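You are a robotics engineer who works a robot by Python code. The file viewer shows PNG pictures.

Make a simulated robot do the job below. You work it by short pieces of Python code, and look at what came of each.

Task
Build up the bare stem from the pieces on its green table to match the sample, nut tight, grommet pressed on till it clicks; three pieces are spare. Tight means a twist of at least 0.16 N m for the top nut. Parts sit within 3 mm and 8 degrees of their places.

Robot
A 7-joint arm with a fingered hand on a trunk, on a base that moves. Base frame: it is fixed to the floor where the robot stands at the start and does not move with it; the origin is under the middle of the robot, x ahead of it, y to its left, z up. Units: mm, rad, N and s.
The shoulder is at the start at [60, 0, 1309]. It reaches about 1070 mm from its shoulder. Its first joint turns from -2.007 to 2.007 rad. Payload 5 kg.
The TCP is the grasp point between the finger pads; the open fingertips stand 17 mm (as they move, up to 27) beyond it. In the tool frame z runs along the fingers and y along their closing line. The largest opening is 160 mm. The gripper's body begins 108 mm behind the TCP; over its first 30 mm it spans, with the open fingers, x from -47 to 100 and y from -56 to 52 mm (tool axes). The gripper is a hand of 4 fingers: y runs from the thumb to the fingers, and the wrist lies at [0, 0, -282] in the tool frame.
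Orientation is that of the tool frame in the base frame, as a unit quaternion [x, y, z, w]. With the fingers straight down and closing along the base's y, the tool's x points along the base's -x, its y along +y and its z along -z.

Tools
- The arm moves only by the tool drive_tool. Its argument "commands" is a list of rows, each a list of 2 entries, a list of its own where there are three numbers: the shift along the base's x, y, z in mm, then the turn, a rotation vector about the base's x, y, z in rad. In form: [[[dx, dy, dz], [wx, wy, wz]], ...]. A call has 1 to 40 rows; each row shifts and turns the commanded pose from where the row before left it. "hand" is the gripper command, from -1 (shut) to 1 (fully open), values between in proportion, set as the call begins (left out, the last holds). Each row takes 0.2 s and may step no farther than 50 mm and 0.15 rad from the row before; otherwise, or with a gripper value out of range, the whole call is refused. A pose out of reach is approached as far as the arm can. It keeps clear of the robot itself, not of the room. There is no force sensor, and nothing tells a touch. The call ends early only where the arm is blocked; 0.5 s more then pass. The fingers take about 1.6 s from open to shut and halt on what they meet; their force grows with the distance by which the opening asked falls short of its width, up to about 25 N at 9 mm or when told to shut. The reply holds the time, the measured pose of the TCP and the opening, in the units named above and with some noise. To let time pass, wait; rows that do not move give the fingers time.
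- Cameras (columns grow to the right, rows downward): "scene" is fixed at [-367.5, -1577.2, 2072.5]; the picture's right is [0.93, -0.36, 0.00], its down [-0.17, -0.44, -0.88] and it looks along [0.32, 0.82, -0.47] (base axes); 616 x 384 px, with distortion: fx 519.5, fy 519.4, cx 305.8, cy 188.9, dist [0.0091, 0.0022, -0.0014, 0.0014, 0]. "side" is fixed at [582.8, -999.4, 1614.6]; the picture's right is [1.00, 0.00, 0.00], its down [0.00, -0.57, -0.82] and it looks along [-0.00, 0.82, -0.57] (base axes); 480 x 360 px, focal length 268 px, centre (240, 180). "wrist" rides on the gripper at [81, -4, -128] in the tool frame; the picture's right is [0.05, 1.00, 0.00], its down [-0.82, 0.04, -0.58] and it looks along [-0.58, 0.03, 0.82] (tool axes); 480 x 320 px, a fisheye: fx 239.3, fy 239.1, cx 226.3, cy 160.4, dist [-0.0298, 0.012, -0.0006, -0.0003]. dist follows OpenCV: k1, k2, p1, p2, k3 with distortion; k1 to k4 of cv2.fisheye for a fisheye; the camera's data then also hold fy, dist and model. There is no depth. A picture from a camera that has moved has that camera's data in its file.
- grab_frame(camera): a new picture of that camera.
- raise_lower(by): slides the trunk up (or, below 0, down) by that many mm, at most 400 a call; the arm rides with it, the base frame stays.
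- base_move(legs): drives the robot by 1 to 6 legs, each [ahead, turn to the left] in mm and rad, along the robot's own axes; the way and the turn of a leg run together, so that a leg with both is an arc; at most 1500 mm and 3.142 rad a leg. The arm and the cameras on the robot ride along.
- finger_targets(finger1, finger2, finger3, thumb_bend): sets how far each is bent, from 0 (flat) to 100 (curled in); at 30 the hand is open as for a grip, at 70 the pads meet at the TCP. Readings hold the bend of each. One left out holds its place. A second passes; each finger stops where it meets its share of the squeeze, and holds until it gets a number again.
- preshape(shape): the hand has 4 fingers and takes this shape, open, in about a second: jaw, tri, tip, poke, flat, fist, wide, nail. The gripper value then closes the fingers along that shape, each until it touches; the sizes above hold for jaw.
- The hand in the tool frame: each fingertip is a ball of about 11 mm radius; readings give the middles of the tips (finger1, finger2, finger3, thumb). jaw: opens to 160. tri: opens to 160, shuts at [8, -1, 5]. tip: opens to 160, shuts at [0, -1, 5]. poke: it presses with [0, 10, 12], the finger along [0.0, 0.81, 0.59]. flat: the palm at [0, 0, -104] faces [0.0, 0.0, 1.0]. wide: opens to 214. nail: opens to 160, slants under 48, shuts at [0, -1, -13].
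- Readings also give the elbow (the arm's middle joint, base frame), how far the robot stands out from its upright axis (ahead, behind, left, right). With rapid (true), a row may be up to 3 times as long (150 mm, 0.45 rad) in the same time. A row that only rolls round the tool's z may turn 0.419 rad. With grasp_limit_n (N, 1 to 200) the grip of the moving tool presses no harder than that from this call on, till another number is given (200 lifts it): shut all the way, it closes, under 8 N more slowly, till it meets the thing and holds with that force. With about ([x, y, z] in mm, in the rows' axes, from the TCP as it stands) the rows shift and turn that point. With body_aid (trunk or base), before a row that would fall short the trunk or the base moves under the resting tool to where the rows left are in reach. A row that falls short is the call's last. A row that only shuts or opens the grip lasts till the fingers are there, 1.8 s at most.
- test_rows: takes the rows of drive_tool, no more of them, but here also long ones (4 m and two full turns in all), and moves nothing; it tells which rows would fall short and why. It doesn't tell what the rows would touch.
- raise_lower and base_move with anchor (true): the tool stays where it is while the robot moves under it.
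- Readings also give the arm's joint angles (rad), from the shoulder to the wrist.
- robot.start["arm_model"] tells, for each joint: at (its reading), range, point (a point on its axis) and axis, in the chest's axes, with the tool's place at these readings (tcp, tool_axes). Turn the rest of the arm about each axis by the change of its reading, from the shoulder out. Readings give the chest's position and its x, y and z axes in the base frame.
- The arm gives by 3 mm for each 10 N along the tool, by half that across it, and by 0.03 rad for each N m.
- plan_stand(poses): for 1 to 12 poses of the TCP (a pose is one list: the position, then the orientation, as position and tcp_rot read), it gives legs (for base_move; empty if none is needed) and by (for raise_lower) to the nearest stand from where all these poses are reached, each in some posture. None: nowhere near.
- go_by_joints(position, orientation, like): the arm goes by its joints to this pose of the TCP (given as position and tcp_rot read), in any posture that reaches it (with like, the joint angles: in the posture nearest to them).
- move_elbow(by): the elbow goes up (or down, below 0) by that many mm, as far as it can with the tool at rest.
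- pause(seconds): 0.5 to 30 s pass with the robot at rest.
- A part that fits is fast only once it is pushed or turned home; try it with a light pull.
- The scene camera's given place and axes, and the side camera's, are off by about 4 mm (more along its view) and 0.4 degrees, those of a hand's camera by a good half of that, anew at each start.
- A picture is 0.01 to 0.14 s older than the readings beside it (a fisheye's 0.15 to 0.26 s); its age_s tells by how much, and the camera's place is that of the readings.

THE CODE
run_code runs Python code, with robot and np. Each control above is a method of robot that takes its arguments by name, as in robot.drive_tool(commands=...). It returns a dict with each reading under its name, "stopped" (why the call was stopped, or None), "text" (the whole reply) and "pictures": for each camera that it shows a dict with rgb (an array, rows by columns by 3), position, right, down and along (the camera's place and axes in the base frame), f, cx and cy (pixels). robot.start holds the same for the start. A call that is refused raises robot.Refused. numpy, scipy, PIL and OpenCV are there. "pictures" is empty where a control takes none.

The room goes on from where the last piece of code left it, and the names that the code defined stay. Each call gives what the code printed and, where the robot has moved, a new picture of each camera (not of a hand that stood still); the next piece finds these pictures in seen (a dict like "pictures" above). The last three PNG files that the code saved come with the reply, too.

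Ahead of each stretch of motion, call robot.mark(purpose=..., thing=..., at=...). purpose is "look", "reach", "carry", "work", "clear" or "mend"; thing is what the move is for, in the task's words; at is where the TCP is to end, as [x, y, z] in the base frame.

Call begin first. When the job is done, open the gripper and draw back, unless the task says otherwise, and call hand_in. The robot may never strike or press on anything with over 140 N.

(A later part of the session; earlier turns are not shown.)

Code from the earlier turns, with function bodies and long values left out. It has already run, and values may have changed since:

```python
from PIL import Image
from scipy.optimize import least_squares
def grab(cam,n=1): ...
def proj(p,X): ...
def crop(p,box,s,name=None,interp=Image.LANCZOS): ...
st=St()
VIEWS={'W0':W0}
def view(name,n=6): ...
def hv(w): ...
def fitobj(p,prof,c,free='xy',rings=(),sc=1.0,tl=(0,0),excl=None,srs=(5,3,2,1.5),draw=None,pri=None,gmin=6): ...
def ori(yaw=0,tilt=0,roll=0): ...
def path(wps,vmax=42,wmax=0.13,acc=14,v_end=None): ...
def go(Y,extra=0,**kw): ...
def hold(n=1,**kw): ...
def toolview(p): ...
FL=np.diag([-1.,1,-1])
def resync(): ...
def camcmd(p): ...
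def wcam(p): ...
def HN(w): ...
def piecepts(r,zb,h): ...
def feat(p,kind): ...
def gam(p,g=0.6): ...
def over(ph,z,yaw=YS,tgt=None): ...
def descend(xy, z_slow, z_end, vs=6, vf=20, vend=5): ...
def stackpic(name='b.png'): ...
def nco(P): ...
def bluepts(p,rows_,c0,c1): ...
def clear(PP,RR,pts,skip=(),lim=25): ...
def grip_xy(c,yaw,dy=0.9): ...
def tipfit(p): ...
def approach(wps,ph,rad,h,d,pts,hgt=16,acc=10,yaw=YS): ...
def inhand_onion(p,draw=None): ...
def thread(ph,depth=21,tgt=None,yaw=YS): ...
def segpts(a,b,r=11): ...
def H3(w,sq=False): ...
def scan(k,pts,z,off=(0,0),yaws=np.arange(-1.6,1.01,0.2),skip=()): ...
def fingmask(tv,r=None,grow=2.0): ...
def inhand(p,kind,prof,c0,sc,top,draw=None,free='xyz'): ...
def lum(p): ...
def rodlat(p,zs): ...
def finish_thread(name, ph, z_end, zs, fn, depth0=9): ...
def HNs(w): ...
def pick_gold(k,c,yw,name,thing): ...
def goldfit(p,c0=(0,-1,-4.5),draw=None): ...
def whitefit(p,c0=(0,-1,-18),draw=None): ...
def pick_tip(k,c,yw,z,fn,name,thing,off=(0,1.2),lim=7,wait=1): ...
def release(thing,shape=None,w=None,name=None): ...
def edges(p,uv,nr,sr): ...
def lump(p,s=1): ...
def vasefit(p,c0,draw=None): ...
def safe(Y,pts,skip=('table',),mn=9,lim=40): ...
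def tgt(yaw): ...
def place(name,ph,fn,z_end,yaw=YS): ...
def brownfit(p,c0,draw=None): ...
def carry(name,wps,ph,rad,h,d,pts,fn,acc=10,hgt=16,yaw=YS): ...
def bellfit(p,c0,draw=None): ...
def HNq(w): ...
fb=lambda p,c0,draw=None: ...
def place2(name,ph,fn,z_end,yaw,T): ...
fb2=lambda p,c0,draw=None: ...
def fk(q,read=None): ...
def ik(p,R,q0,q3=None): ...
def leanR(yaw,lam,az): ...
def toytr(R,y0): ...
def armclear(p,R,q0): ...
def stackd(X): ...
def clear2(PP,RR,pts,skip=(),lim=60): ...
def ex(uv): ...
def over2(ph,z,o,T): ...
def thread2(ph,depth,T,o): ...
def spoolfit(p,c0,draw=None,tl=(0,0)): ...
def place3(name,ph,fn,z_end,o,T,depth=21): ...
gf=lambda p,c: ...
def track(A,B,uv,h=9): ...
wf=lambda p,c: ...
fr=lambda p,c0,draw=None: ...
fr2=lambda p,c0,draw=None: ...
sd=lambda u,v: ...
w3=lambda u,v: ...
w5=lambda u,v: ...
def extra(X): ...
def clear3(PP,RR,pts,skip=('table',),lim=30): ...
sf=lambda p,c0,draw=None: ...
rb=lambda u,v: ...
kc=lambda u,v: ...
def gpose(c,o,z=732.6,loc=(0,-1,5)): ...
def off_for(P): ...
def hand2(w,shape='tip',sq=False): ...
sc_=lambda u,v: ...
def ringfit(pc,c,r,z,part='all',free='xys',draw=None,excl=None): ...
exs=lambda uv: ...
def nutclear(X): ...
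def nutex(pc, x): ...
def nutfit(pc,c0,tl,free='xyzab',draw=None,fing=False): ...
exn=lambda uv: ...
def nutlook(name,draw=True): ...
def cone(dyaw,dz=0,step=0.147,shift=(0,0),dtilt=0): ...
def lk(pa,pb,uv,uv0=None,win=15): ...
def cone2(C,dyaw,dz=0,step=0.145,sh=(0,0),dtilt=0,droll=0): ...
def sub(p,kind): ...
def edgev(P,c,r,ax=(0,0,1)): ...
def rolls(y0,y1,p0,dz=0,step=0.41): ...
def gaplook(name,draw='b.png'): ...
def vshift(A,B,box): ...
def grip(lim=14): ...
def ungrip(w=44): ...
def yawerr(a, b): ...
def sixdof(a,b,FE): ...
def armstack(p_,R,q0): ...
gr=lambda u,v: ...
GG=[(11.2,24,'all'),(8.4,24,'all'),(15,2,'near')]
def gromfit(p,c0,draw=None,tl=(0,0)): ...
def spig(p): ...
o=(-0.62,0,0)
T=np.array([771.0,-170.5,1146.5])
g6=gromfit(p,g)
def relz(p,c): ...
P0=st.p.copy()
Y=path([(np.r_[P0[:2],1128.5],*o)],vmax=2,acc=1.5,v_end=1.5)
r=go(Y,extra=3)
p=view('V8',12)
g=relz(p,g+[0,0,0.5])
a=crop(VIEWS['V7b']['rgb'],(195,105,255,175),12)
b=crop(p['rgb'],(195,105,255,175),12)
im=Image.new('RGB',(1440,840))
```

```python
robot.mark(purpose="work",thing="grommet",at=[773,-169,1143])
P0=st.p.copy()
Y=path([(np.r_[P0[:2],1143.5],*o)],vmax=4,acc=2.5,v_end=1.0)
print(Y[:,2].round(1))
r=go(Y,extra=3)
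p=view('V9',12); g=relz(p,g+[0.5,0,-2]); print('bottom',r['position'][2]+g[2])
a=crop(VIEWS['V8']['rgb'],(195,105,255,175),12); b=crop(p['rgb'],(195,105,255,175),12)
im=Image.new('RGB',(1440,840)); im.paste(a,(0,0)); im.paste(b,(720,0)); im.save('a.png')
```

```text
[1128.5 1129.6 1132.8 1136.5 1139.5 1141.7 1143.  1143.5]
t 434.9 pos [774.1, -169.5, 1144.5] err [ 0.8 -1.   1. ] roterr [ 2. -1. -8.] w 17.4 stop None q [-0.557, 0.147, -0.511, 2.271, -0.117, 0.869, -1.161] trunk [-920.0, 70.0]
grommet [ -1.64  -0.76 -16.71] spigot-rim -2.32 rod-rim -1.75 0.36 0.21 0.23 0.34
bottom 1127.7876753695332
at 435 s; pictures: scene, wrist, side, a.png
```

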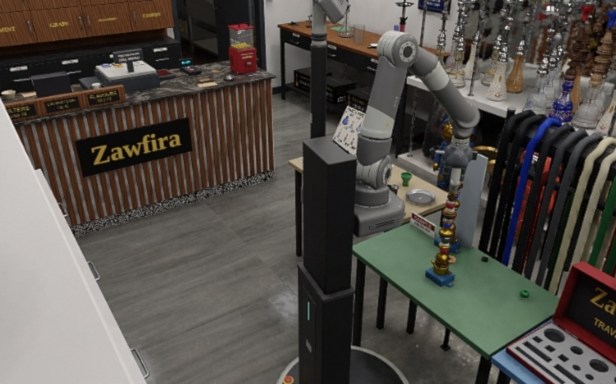

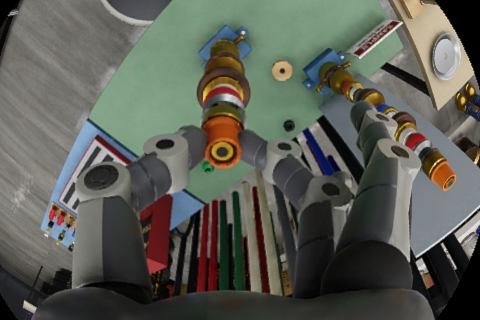

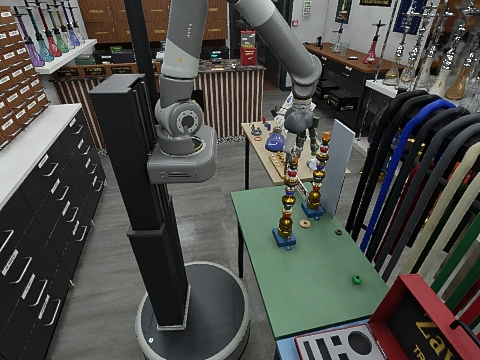

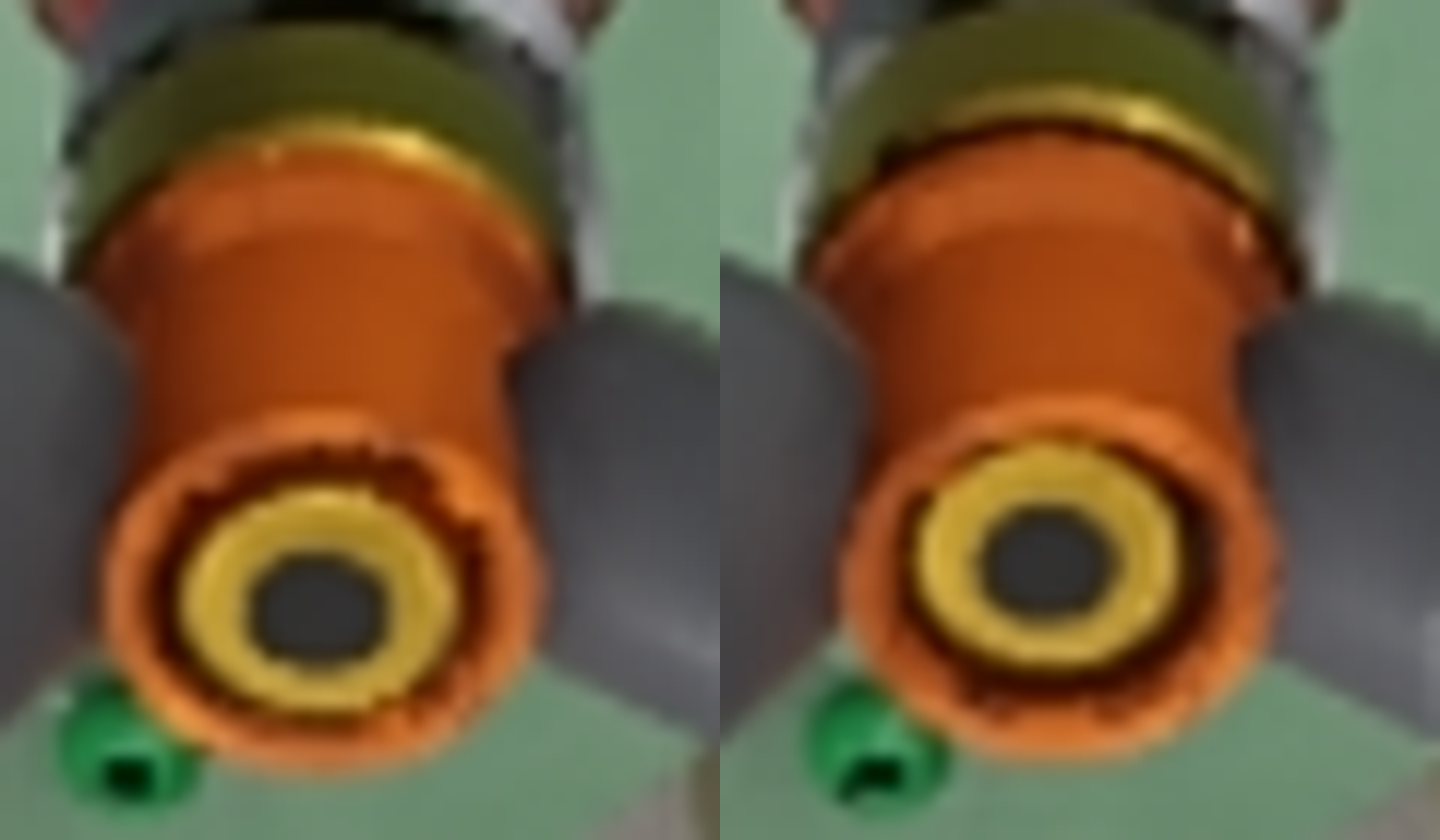

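```python
for n in ['V3b','V4','V5','V6','V7b','V8','V9']:
    p=VIEWS[n]; rd=p['read']; tv=toolview(p)
    print(n,'cmd',p['cmd'][0].round(1),'pos',rd['position'])
    print('   ',{k:v for k,v in rd.items() if 'tip' in k or 'bend' in k or 'finger' in k or 'width' in k or 'open' in k})
print(st.r['text'])
ims=[crop(VIEWS[n]['rgb'],(195,105,255,175),8) for n in ['V5','V6','V7b','V8','V9']]
im=Image.new('RGB',(480*3,560*2))
for i,a in enumerate(ims): im.paste(a,(480*(i%3),560*(i//3)))
im.save('a.png')
```

```text
V3b cmd [ 783.4 -177.1 1180.6] pos [783.6, -178.1, 1182.3]
    {'grip_width': 19.0, 'bend': [27.0, 66.0, 27.0, 64.0], 'fingertips': [[29.6, 94.2, 4.0], [-0.4, 18.4, 5.7], [-29.7, 95.0, 4.3], [0.4, -23.5, 3.9]]}
V4 cmd [ 772.7 -169.2 1167.1] pos [772.2, -171.0, 1168.5]
    {'grip_width': 19.0, 'bend': [27.0, 66.0, 27.0, 64.0], 'fingertips': [[29.6, 94.2, 4.0], [-0.4, 18.4, 5.7], [-29.7, 95.0, 4.3], [0.4, -23.5, 3.9]]}
V5 cmd [ 773.3 -168.5 1145. ] pos [772.3, -168.7, 1146.4]
    {'grip_width': 18.1, 'bend': [26.0, 66.0, 28.0, 65.0], 'fingertips': [[29.6, 94.7, 4.5], [0.4, 18.9, 6.2], [-29.9, 93.4, 4.5], [0.4, -23.5, 3.9]]}
V6 cmd [ 773.3 -168.5 1145. ] pos [772.2, -168.8, 1146.1]
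    {'grip_width': 18.5, 'bend': [26.0, 66.0, 26.0, 65.0], 'fingertips': [[30.3, 95.7, 3.7], [-0.3, 18.2, 5.8], [-30.2, 95.4, 3.7], [0.2, -22.2, 3.4]]}
V7b cmd [ 773.3 -168.5 1133. ] pos [772.3, -169.6, 1140.5]
    {'grip_width': 19.0, 'bend': [26.0, 68.0, 27.0, 65.0], 'fingertips': [[30.0, 95.3, 4.2], [0.4, 15.0, 5.1], [-30.0, 95.0, 3.6], [0.2, -22.2, 3.4]]}
V8 cmd [ 773.3 -168.5 1128.5] pos [772.5, -169.3, 1140.1]
    {'grip_width': 19.9, 'bend': [26.0, 68.0, 27.0, 65.0], 'fingertips': [[30.0, 95.3, 4.2], [0.4, 15.0, 5.1], [-30.0, 95.0, 3.6], [0.2, -22.2, 3.4]]}
V9 cmd [ 773.3 -168.5 1143.5] pos [774.1, -169.5, 1144.5]
    {'grip_width': 17.4, 'bend': [27.0, 68.0, 27.0, 65.0], 'fingertips': [[28.8, 94.5, 4.2], [-0.3, 15.7, 6.2], [-30.0, 95.0, 3.6], [0.2, -22.2, 3.4]]}
t: 434.9
position: [774.1, -169.5, 1144.5]
tcp_rot: [0.309, 0.951, 0.001, 0.0]
grip_width: 17.4
shape: tip
bend: [27.0, 68.0, 27.0, 65.0]
fingertips: [[28.8, 94.5, 4.2], [-0.3, 15.7, 6.2], [-30.0, 95.0, 3.6], [0.2, -22.2, 3.4]]
joint angles: [-0.557, 0.147, -0.511, 2.271, -0.117, 0.869, -1.161]
elbow: [478.4, -179.0, 1689.8]
joints allow a turn about the tool's z of: [6.283, -1.92]
trunk travel left (down, up): [-920.0, 70.0]
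robot x, y, heading: [332.4, -215.1, 0.043]
stands out: [541.0, 302.0, 345.0, 345.0]
chest position: [331.8, -217.1, 1310.2]
chest axes: [[0.9991, 0.0426, 0.0002], [-0.0426, 0.9991, 0.0002], [-0.0002, -0.0002, 1.0]]
at 435 s; pictures: a.png
```

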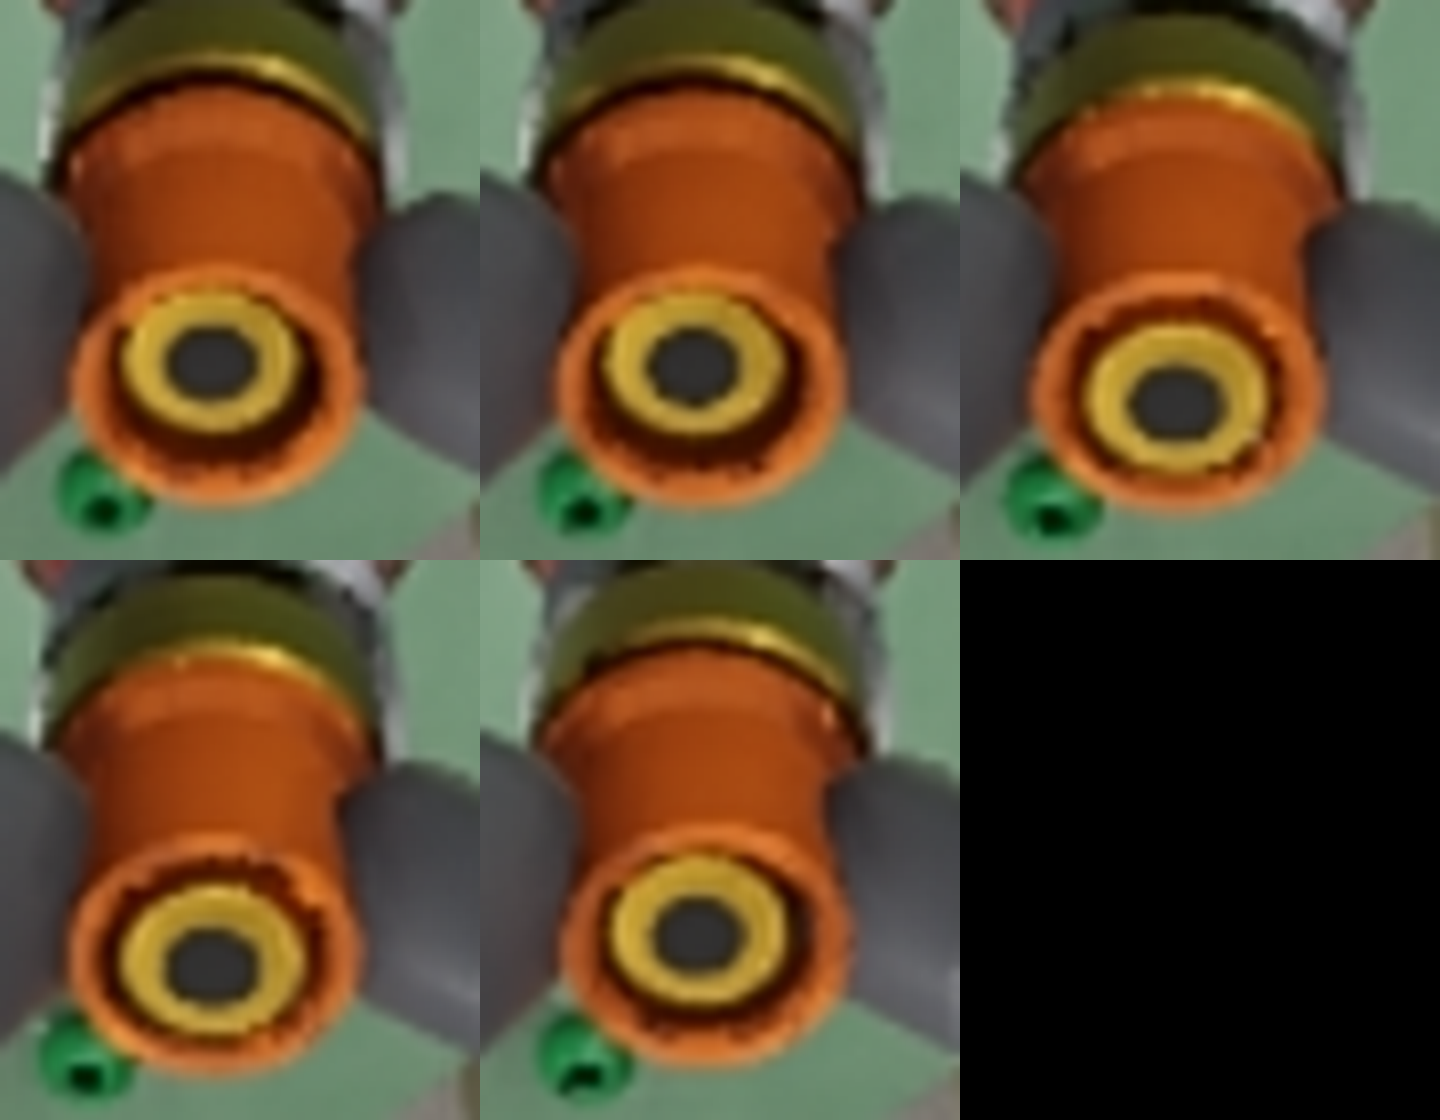

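```python
robot.mark(purpose="mend",thing="grommet",at=[773,-169,1170])
P0=st.p.copy()
d=ori(*o).apply(FL@np.array([-0.4,-0.6,0.]))
PA=P0+d
Y=path([(np.r_[PA[:2],1170.0],*o)],vmax=8,acc=3,v_end=3)
r=go(Y,extra=3,hand=-1,grasp_limit_n=15)
p=view('W1',12); g=gromfit(p,np.array([-1.5,-1,-17]))
tv=toolview(p); z0=1106.5-st.r['position'][2]
for dz in (0,1,2):
    b=fitobj(tv,None,np.r_[-1,-1,z0+dz],'xy',[(15.5,14.9,'near')],srs=(3,2,1.5)); print(dz,b[0][:3],b[1],b[2])
crop(p['rgb'],(160,60,290,190),8).save('a.png')
```

```text
t 436.8 pos [772.5, -171.1, 1171.0] err [-0.1 -2.3  1. ] roterr [ 3.  1. -6.] w 17.8 stop None q [-0.567, 0.091, -0.513, 2.246, -0.187, 0.953, -1.143] trunk [-920.0, 70.0]
grommet [ -1.555  -0.492 -17.056] 0.32 with lean [ -1.101  -1.767 -17.306  -0.056  -0.01 ] 0.28
0 [  0.419  -0.756 -64.5  ] 0.4 16
1 [  0.387  -0.662 -63.5  ] 0.44 16
2 [ -0.381  -0.93  -62.5  ] 0.33 16
at 437 s; pictures: scene, wrist, side, a.png
```

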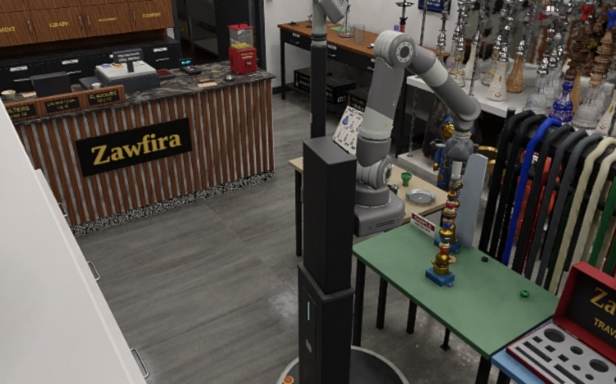

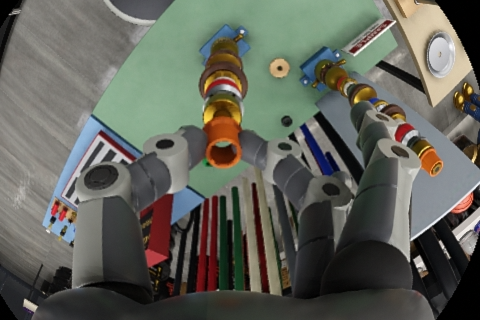

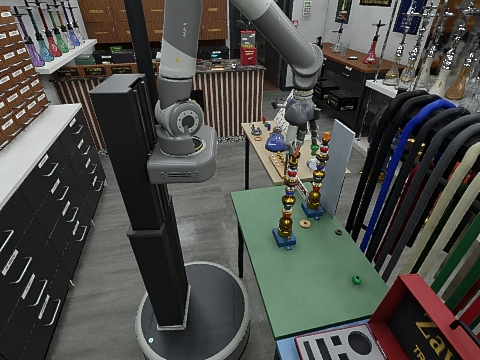

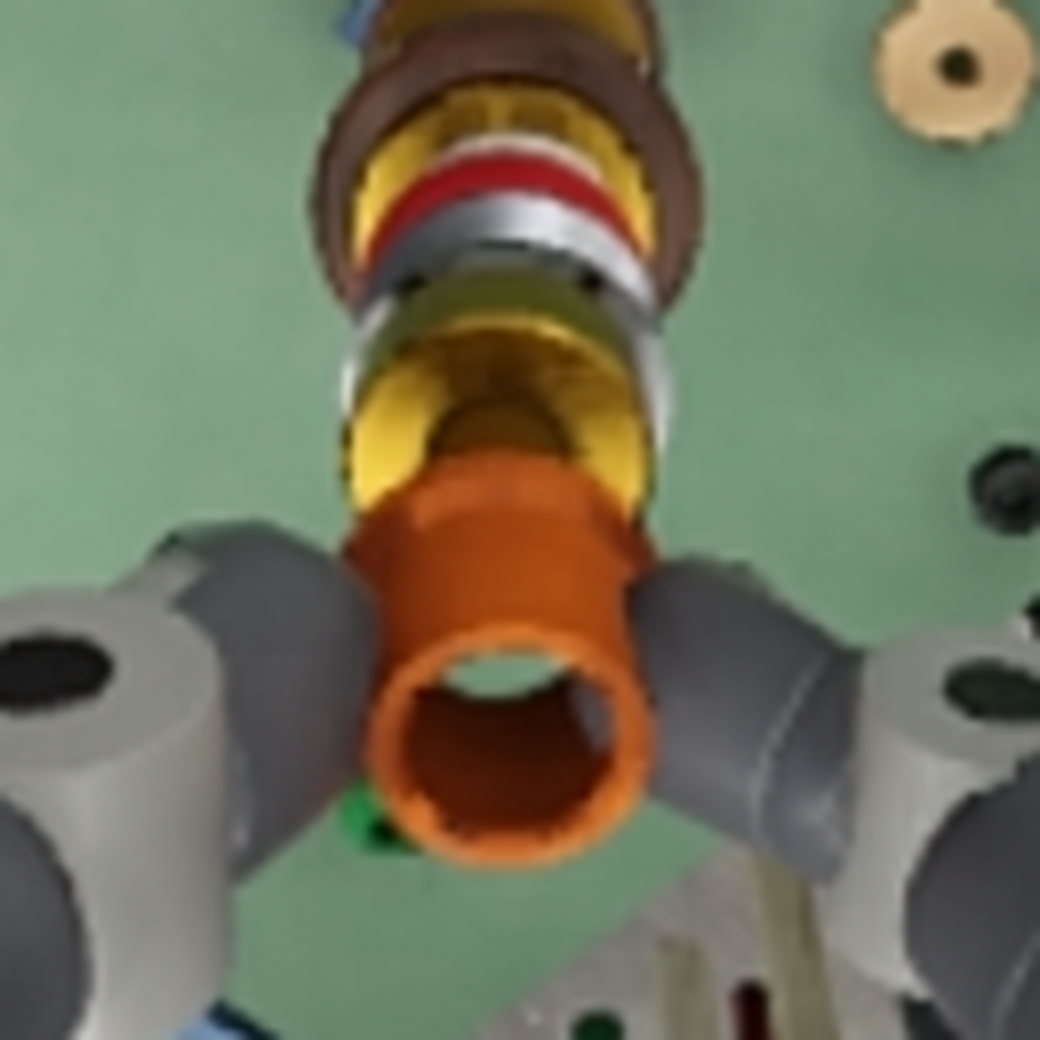

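```python
robot.mark(purpose="mend",thing="grommet",at=[773,-169,1159])
P0=st.p.copy()
d=ori(*o).apply(FL@np.array([0.7,-0.3,0.]))
PA=P0+d
Y=path([(np.r_[PA[:2],1167.0],*o),(np.r_[PA[:2],1158.5],*o)],vmax=4,acc=2,v_end=2)
r=go(Y,extra=1)
r=hold(4,hand=-1,grasp_limit_n=4)
print(r['fingertips'])
p=view('W2',12); g=gromfit(p,g)
crop(p['rgb'],(160,60,290,190),8).save('a.png')
```

```text
t 438.1 pos [773.7, -169.9, 1160.0] err [ 0.7 -0.4  1.5] roterr [ 3.  1. -6.] w 17.8 stop None q [-0.559, 0.112, -0.511, 2.258, -0.161, 0.92, -1.152] trunk [-920.0, 70.0]
t 439.4 pos [773.7, -170.2, 1159.9] err [ 0.7 -0.7  1.4] roterr [ 3.  1. -6.] w 17.4 stop None q [-0.559, 0.112, -0.511, 2.258, -0.161, 0.918, -1.152] trunk [-920.0, 70.0]
[[30.2, 100.1, 2.2], [-0.3, 15.7, 6.2], [-29.5, 100.4, 1.9], [-0.4, -22.2, 3.7]]
grommet [ -1.668  -1.144 -17.355] 0.38 with lean [ -1.802  -1.085 -17.671   0.001   0.024] 0.33
at 439 s; pictures: scene, wrist, side, a.png
```

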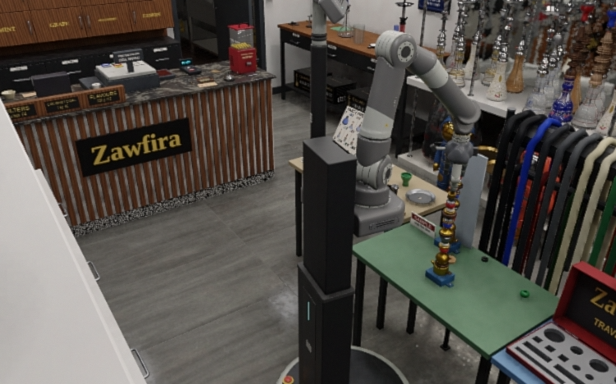

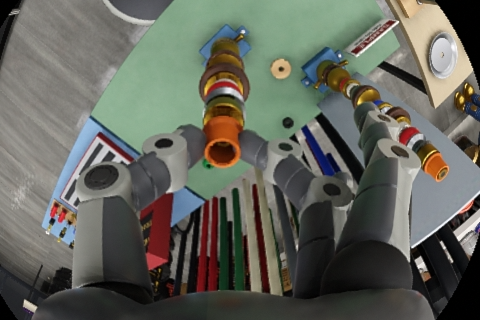

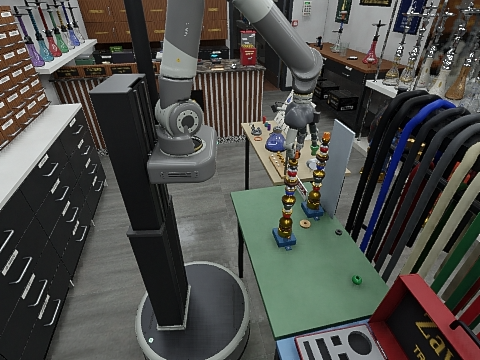

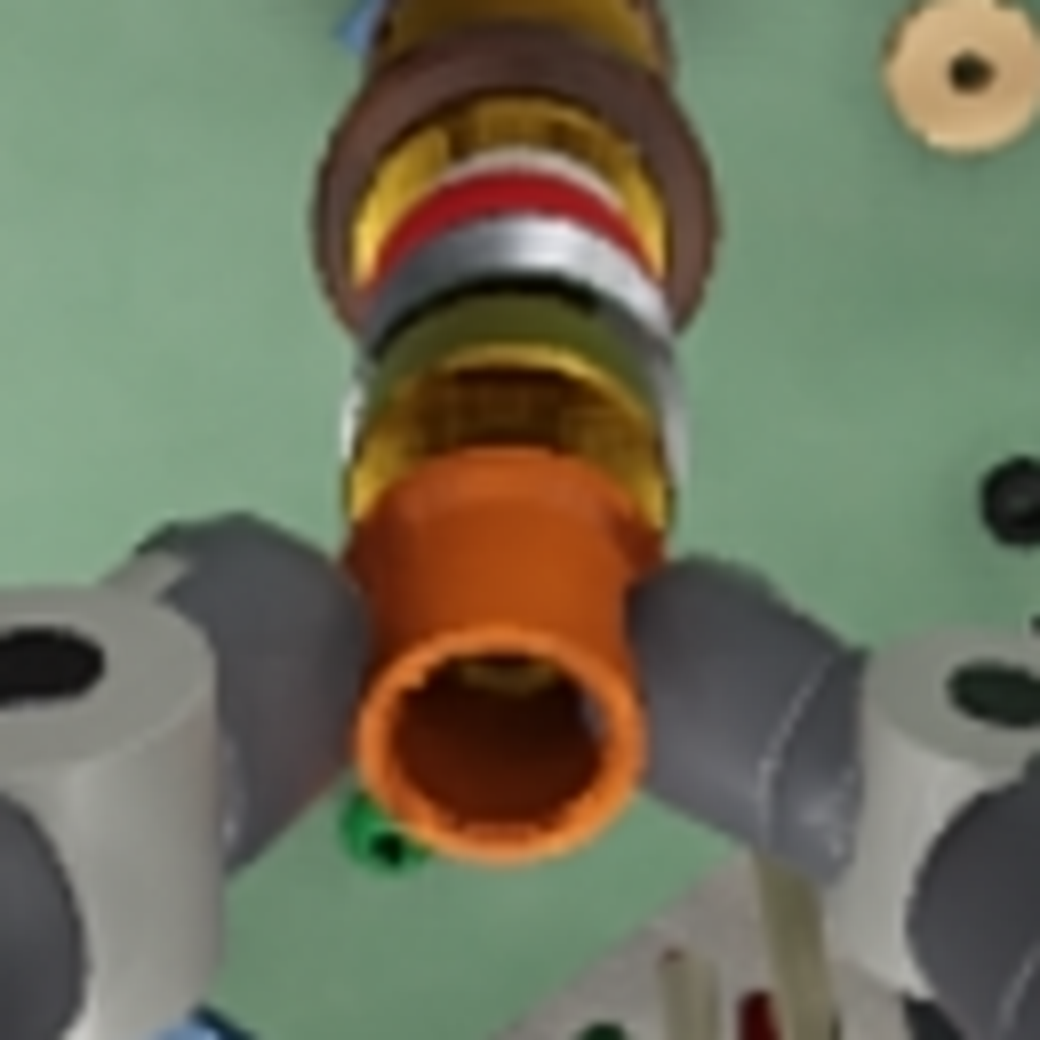

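```python
robot.mark(purpose="mend",thing="grommet",at=st.p.round().tolist())
r=hold(4,hand=hv(34))
print(r['fingertips'])
p=view('W3',16)
crop(p['rgb'],(160,60,290,190),8).save('a.png')
```

```text
t 441.5 pos [773.7, -170.4, 1159.9] err [ 0.7 -0.9  1.4] roterr [ 3.  1. -6.] w 33.2 stop None q [-0.559, 0.112, -0.511, 2.258, -0.161, 0.918, -1.152] trunk [-920.0, 70.0]
[[29.9, 119.9, -10.9], [-0.3, 27.4, 5.6], [-29.6, 124.4, -15.4], [-0.3, -29.0, 3.9]]
at 441 s; pictures: scene, wrist, side, a.png
```

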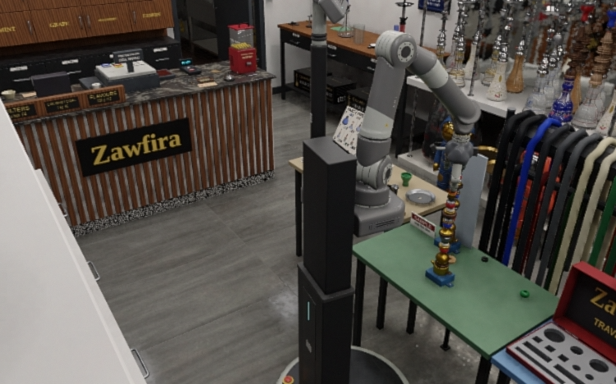

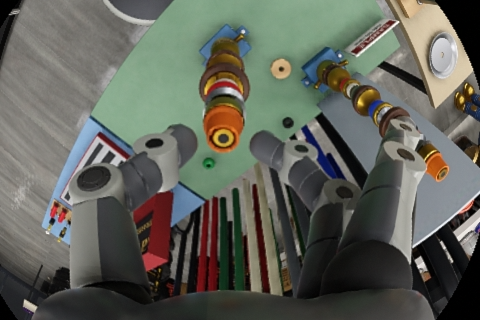

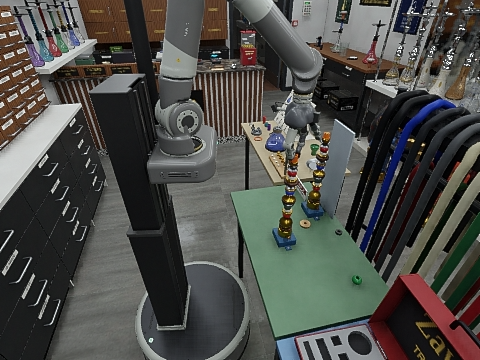

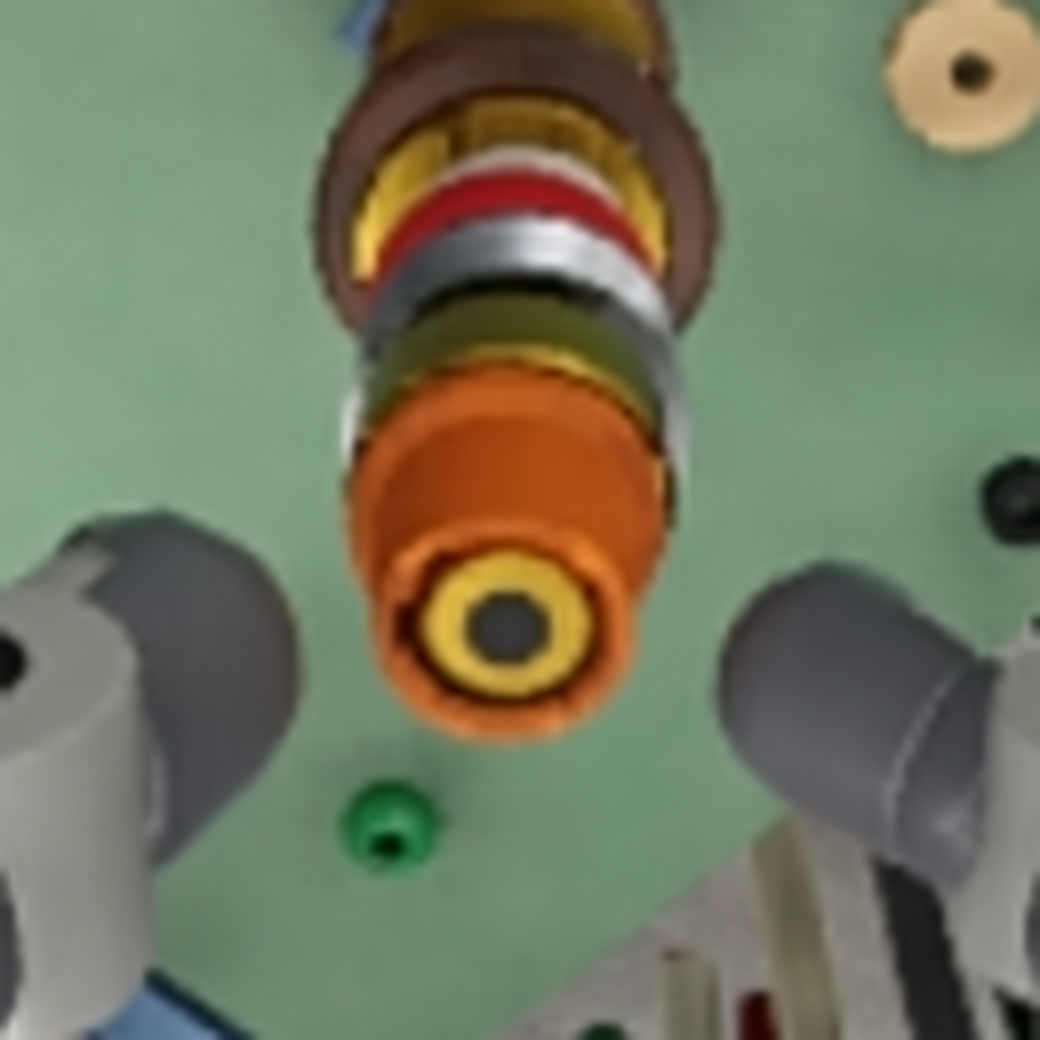

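```python
g=relz(VIEWS['W3'],np.array([-1.8,-0.5,-33.5]))
print('bottom',st.r['position'][2]+g[2])
gromfit(VIEWS['W3'],g,draw='b.png')
p=VIEWS['W3']
a=crop(p['rgb'],(195,90,255,160),12); b=crop(p['rgb'],(400,125,460,195),12)
im=Image.new('RGB',(1440,840)); im.paste(a,(0,0)); im.paste(b,(720,0)); im.save('a.png')
D=grab('side',16)
crop(gam(D,0.8),(275,115,345,195),12).save('c.png')
```

```text
grommet [ -0.29  -0.79 -36.94] spigot-rim -0.73 rod-rim -0.43 0.34 0.18 0.5 0.39
bottom 1122.956347132382
grommet [ -0.306  -0.875 -36.939] 0.32 with lean [ -0.511  -0.526 -36.856   0.019   0.008] 0.32
at 441 s; pictures: b.png, a.png, c.png
```

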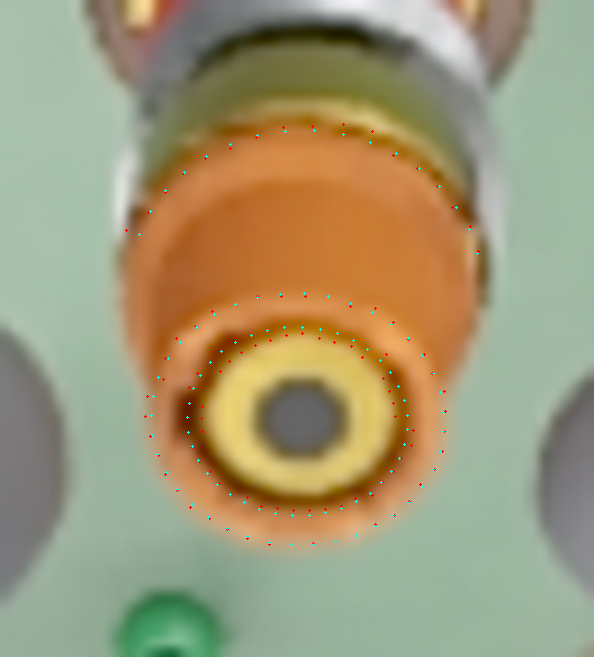

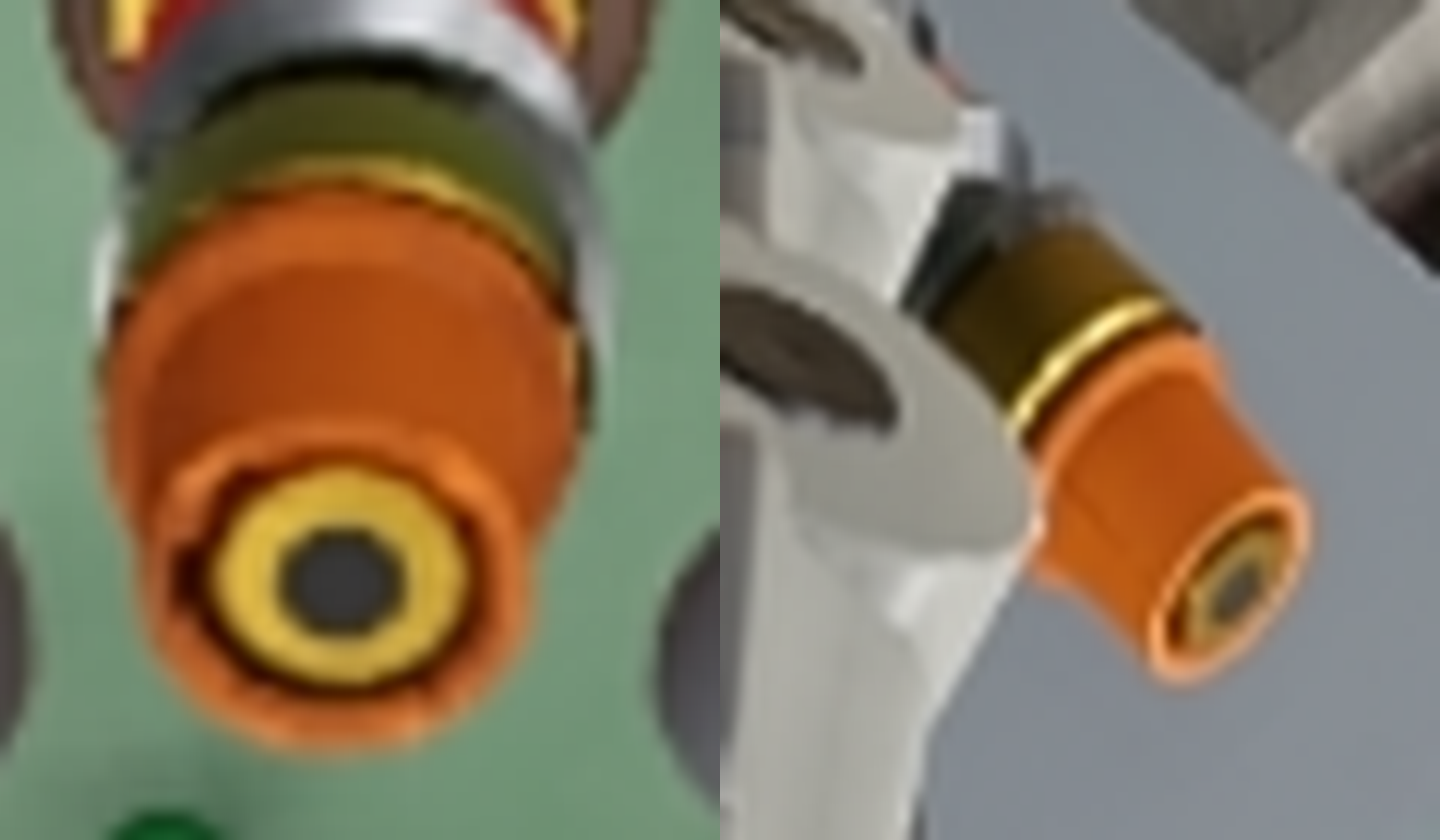

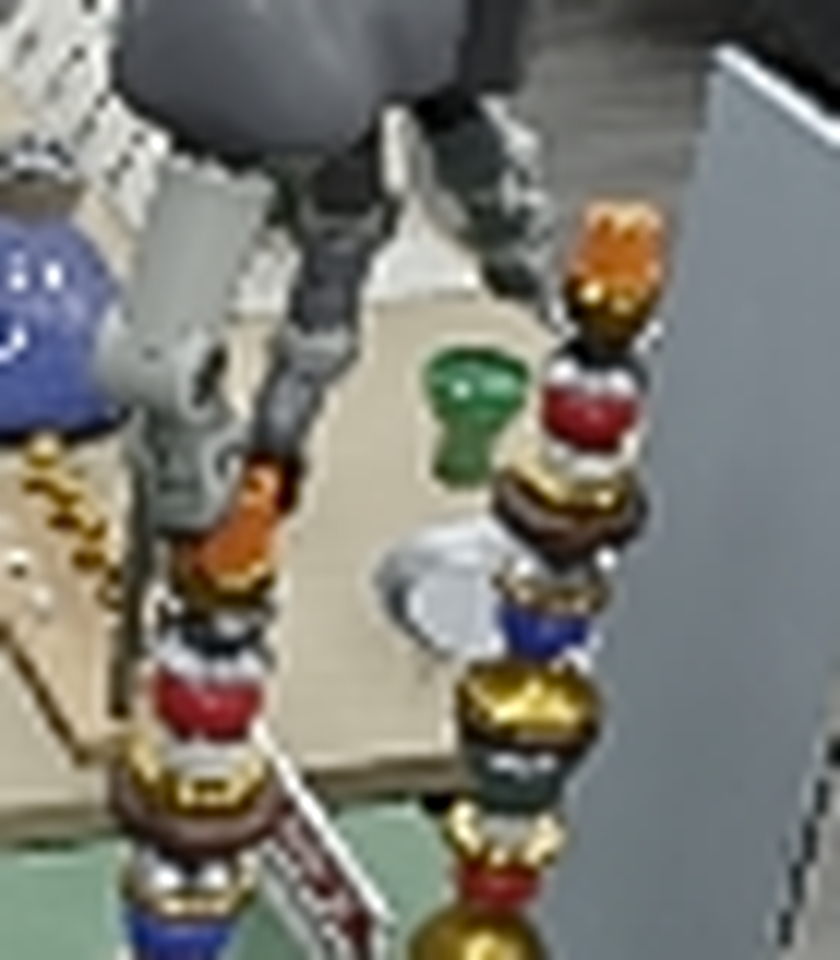

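```python
for rr in (0.05,-0.05):
    R=ori(-0.62,0,rr); print(rr,R.apply([0,15,5.8]),R.apply([0,-15,3.9]))
```

```text
0.05 [ 8.873 12.429 -5.043] [ -8.591 -12.034  -4.645]
-0.05 [ 8.536 11.957 -6.542] [ -8.818 -12.352  -3.145]
at 441 s; pictures: none, as the robot has not moved
```

```python
robot.mark(purpose="reach",thing="grommet",at=[773,-169,1167])
P0=st.p.copy(); o2=(-0.62,0,0.055)
d=ori(*o).apply(FL@np.array([-0.6,0.0,0.]))
PA=P0+d
Y=path([(np.r_[PA[:2],1167.0],*o2)],vmax=6,acc=5,v_end=3)
print(Y.round(2))
r=go(Y[:3],hand=hv(30),grasp_limit_n=25) if False else None
r=go(Y)
r=hold(4,hand=hv(8),grasp_limit_n=25)
print(r['fingertips'])
p=view('W4',12)
crop(p['rgb'],(160,60,290,190),8).save('a.png')
```

```text
[[ 772.98 -169.45 1158.5    -0.62    0.      0.  ]
 [ 772.83 -169.35 1161.04   -0.62    0.      0.02]
 [ 772.58 -169.17 1165.46   -0.62    0.      0.05]
 [ 772.49 -169.1  1167.     -0.62    0.      0.06]]
t 442.6 pos [772.4, -169.6, 1168.7] err [-0.1 -0.5  1.7] roterr [ 1. -2. -6.] w 33.2 stop None q [-0.543, 0.07, -0.515, 2.278, -0.122, 0.897, -1.192] trunk [-920.0, 70.0]
t 444.5 pos [772.3, -169.5, 1168.7] err [-0.2 -0.4  1.7] roterr [ 1. -2. -6.] w 8.5 stop None q [-0.543, 0.07, -0.515, 2.278, -0.122, 0.899, -1.192] trunk [-920.0, 70.0]
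[[30.0, 125.0, -14.8], [0.3, 14.0, 6.2], [-29.6, 124.4, -15.4], [0.4, -17.0, 3.7]]
at 445 s; pictures: scene, wrist, side, a.png
```

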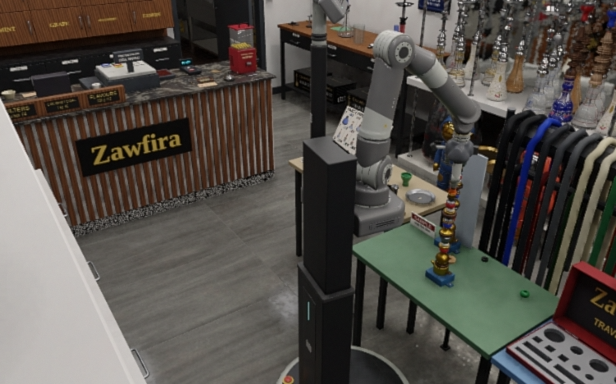

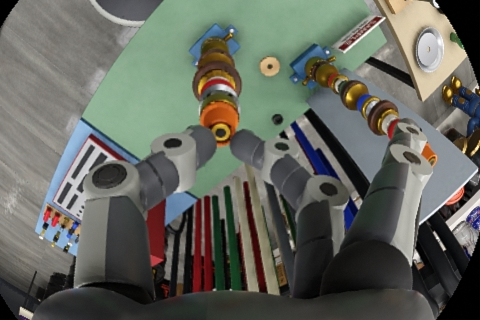

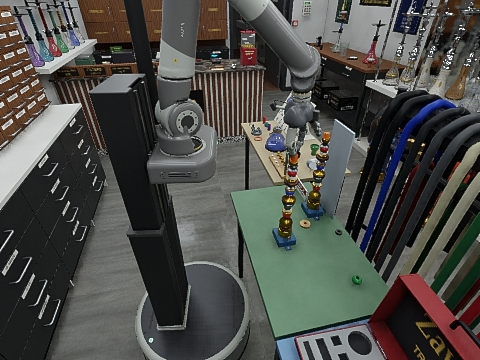

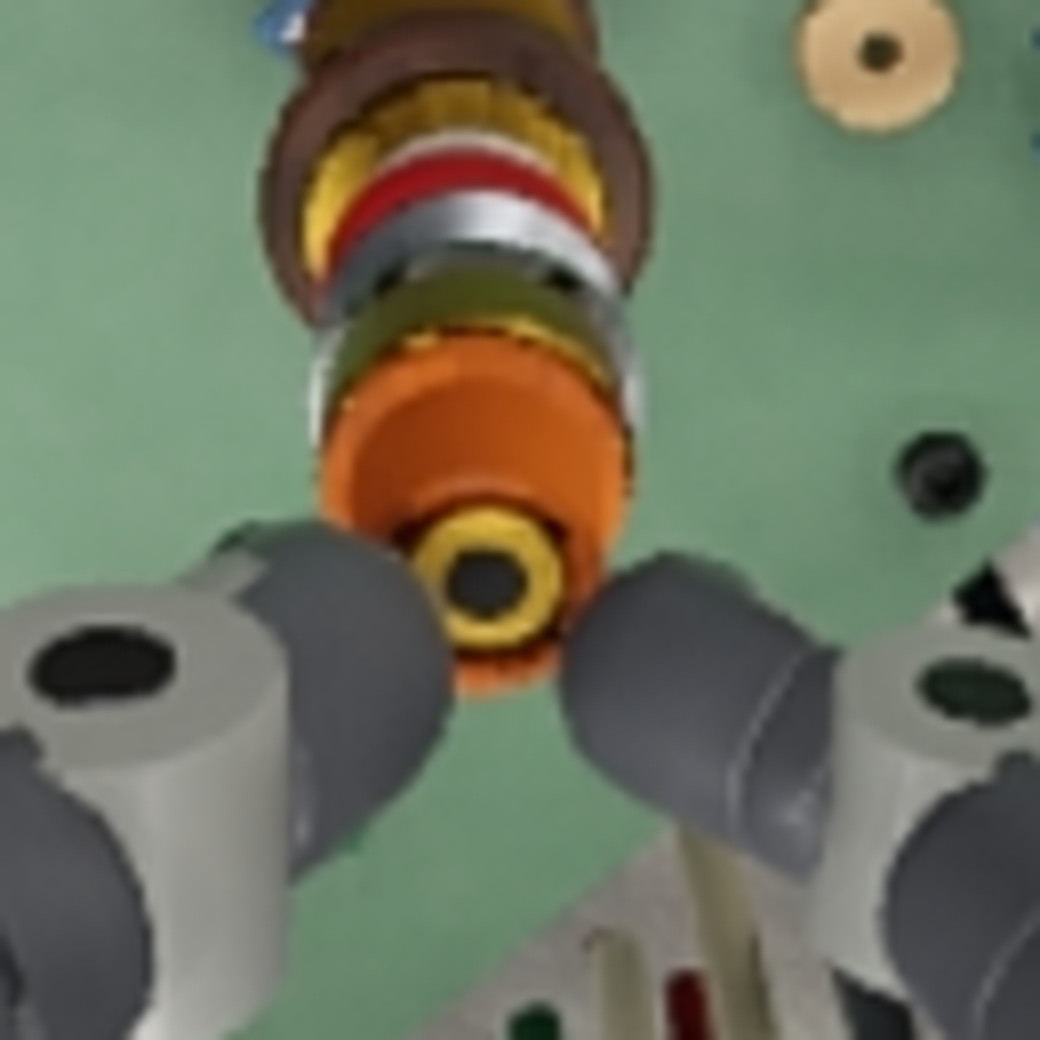

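```python
pc=wcam(p)
for z in (1145,1146.5,1148):
    s=fitobj(pc,None,np.r_[T[:2],z],'xy',[(3.5,0,'all')],srs=(5,3,2,1.5)); 
    Rh=ori(-0.62,0,0)
    print(z,s[0][:3].round(2),s[1],'hand',(FL@Rh.inv().apply(s[0][:3]-st.p)).round(2))
tips=np.array(st.r['fingertips'])[[1,3]]
W=st.R.apply(tips); print('tips',[(FL@Rh.inv().apply(w)).round(2) for w in W])
# fit balls in the picture
tv=toolview(p)
def ballfit(tv,c,a0,a1,r=11):
    c=np.array(c,float)
    for sr in (4,2.5,1.5):
        def pts(c):
            v=c-tv['position']; dd=np.linalg.norm(v); v/=dd
            e1=tv['right']-v*(v@tv['right']); e1/=np.linalg.norm(e1); e2=np.cross(v,e1)
            t=np.radians(np.linspace(a0,a1,14)); rr=r*np.sqrt(1-(r/dd)**2)
            return proj(tv,c-v*r*r/dd+rr*(np.outer(np.cos(t),e1)+np.outer(np.sin(t),e2)))
        uv=pts(c); nr=uv-proj(tv,c[None])[0]; nr/=np.linalg.norm(nr,axis=1)[:,None]
        off,gm=edges(tv,uv,nr,sr); e=uv+nr*off[:,None]
        s=least_squares(lambda y:((pts(np.r_[y,c[2]])-e)*nr).sum(1),c[:2],loss='cauchy',f_scale=0.5); c[:2]=s.x
    return c.round(2),np.median(abs(s.fun)).round(2)
print(ballfit(tv,[0,14,-6],110,260),ballfit(tv,[0,-17,-3.8],-80,60))
```

```text
1145 [ 771.76 -170.2  1145.  ] 0.43 hand [  0.05  -1.31 -22.  ]
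1146.5 [ 771.02 -169.88 1146.5 ] 0.34 hand [ -0.74  -1.49 -20.5 ]
1148 [ 770.28 -169.52 1148.  ] 0.28 hand [ -1.55  -1.62 -19.  ]
tips [array([-0.3 , 14.32, -5.42]), array([ -0.4 , -16.77,  -4.63])]
(array([-0.56, 14.62, -6.  ]), np.float64(0.16)) (array([ -1.72, -15.52,  -3.8 ]), np.float64(0.48))
at 445 s; pictures: none, as the robot has not moved
```

```python
robot.mark(purpose="work",thing="grommet",at=[772,-170,1160])
P0=st.p.copy()
PA=P0+ori(*o).apply(FL@np.array([0.3,-0.7,0.]))
Y=path([(np.r_[PA[:2],1163.0],*o2),(np.r_[PA[:2],1155.5],*o2)],vmax=3,acc=2,v_end=1.5)
r=go(Y,extra=2)
print(r['fingertips'])
p=view('W5',12)
def pair(n1,n2,box=(195,90,255,160),name='a.png'):
    a=crop(VIEWS[n1]['rgb'],box,12); b=crop(VIEWS[n2]['rgb'],box,12)
    im=Image.new('RGB',(2*a.size[0],a.size[1])); im.paste(a,(0,0)); im.paste(b,(a.size[0],0)); im.save(name)
pair('W4','W5')
```

```text
t 446.3 pos [772.1, -170.7, 1159.7] err [-0.2 -0.9  4.2] roterr [ 1. -2. -6.] w 9.5 stop None q [-0.536, 0.087, -0.513, 2.288, -0.099, 0.869, -1.201] trunk [-920.0, 70.0]
[[30.0, 125.0, -14.8], [-0.4, 14.8, 6.3], [-29.6, 124.4, -15.4], [-0.3, -15.5, 3.7]]
at 446 s; pictures: scene, wrist, side, a.png
```

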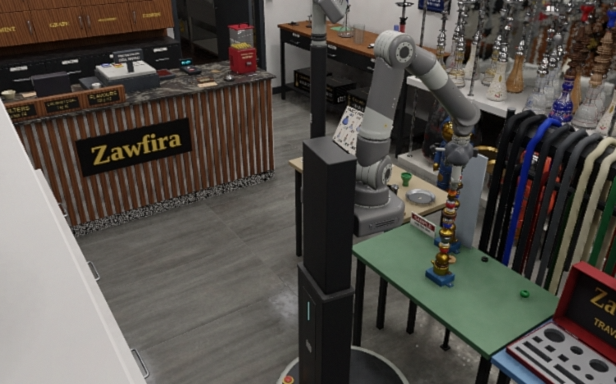

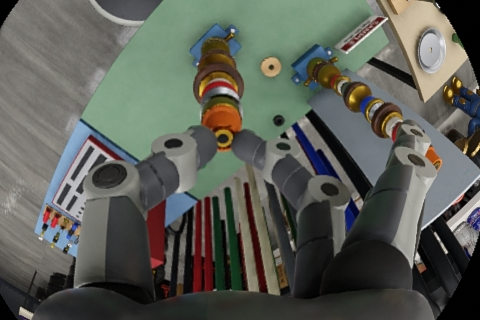

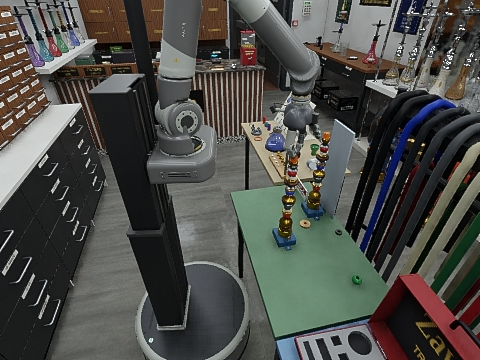

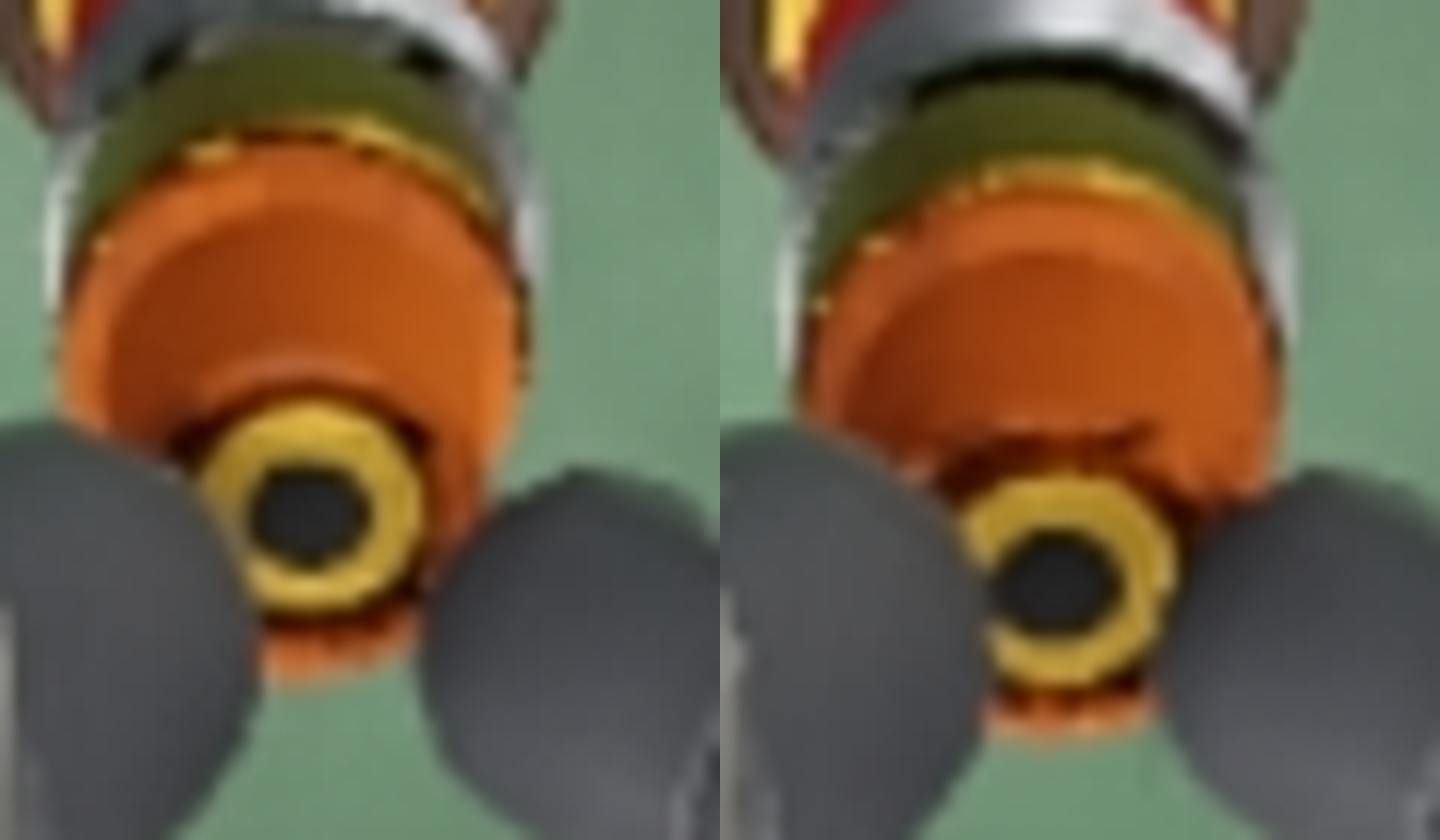

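```python
P0=st.p.copy()
Y=path([(np.r_[P0[:2],1146.0],*o2)],vmax=2.5,acc=2,v_end=1.5)
r=go(Y,extra=3)
print(r['fingertips'])
p=view('W6',12)
pair('W5','W6')
```

```text
t 448.6 pos [772.3, -170.9, 1157.3] err [-0.  -1.1 11.3] roterr [ 4. -5. -6.] w 13.1 stop None q [-0.531, 0.094, -0.511, 2.29, -0.087, 0.857, -1.206] trunk [-920.0, 70.0]
[[29.7, 116.0, -7.1], [0.8, 14.6, 5.6], [-30.2, 112.6, -7.0], [0.0, -16.5, 3.0]]
at 449 s; pictures: scene, wrist, side, a.png
```

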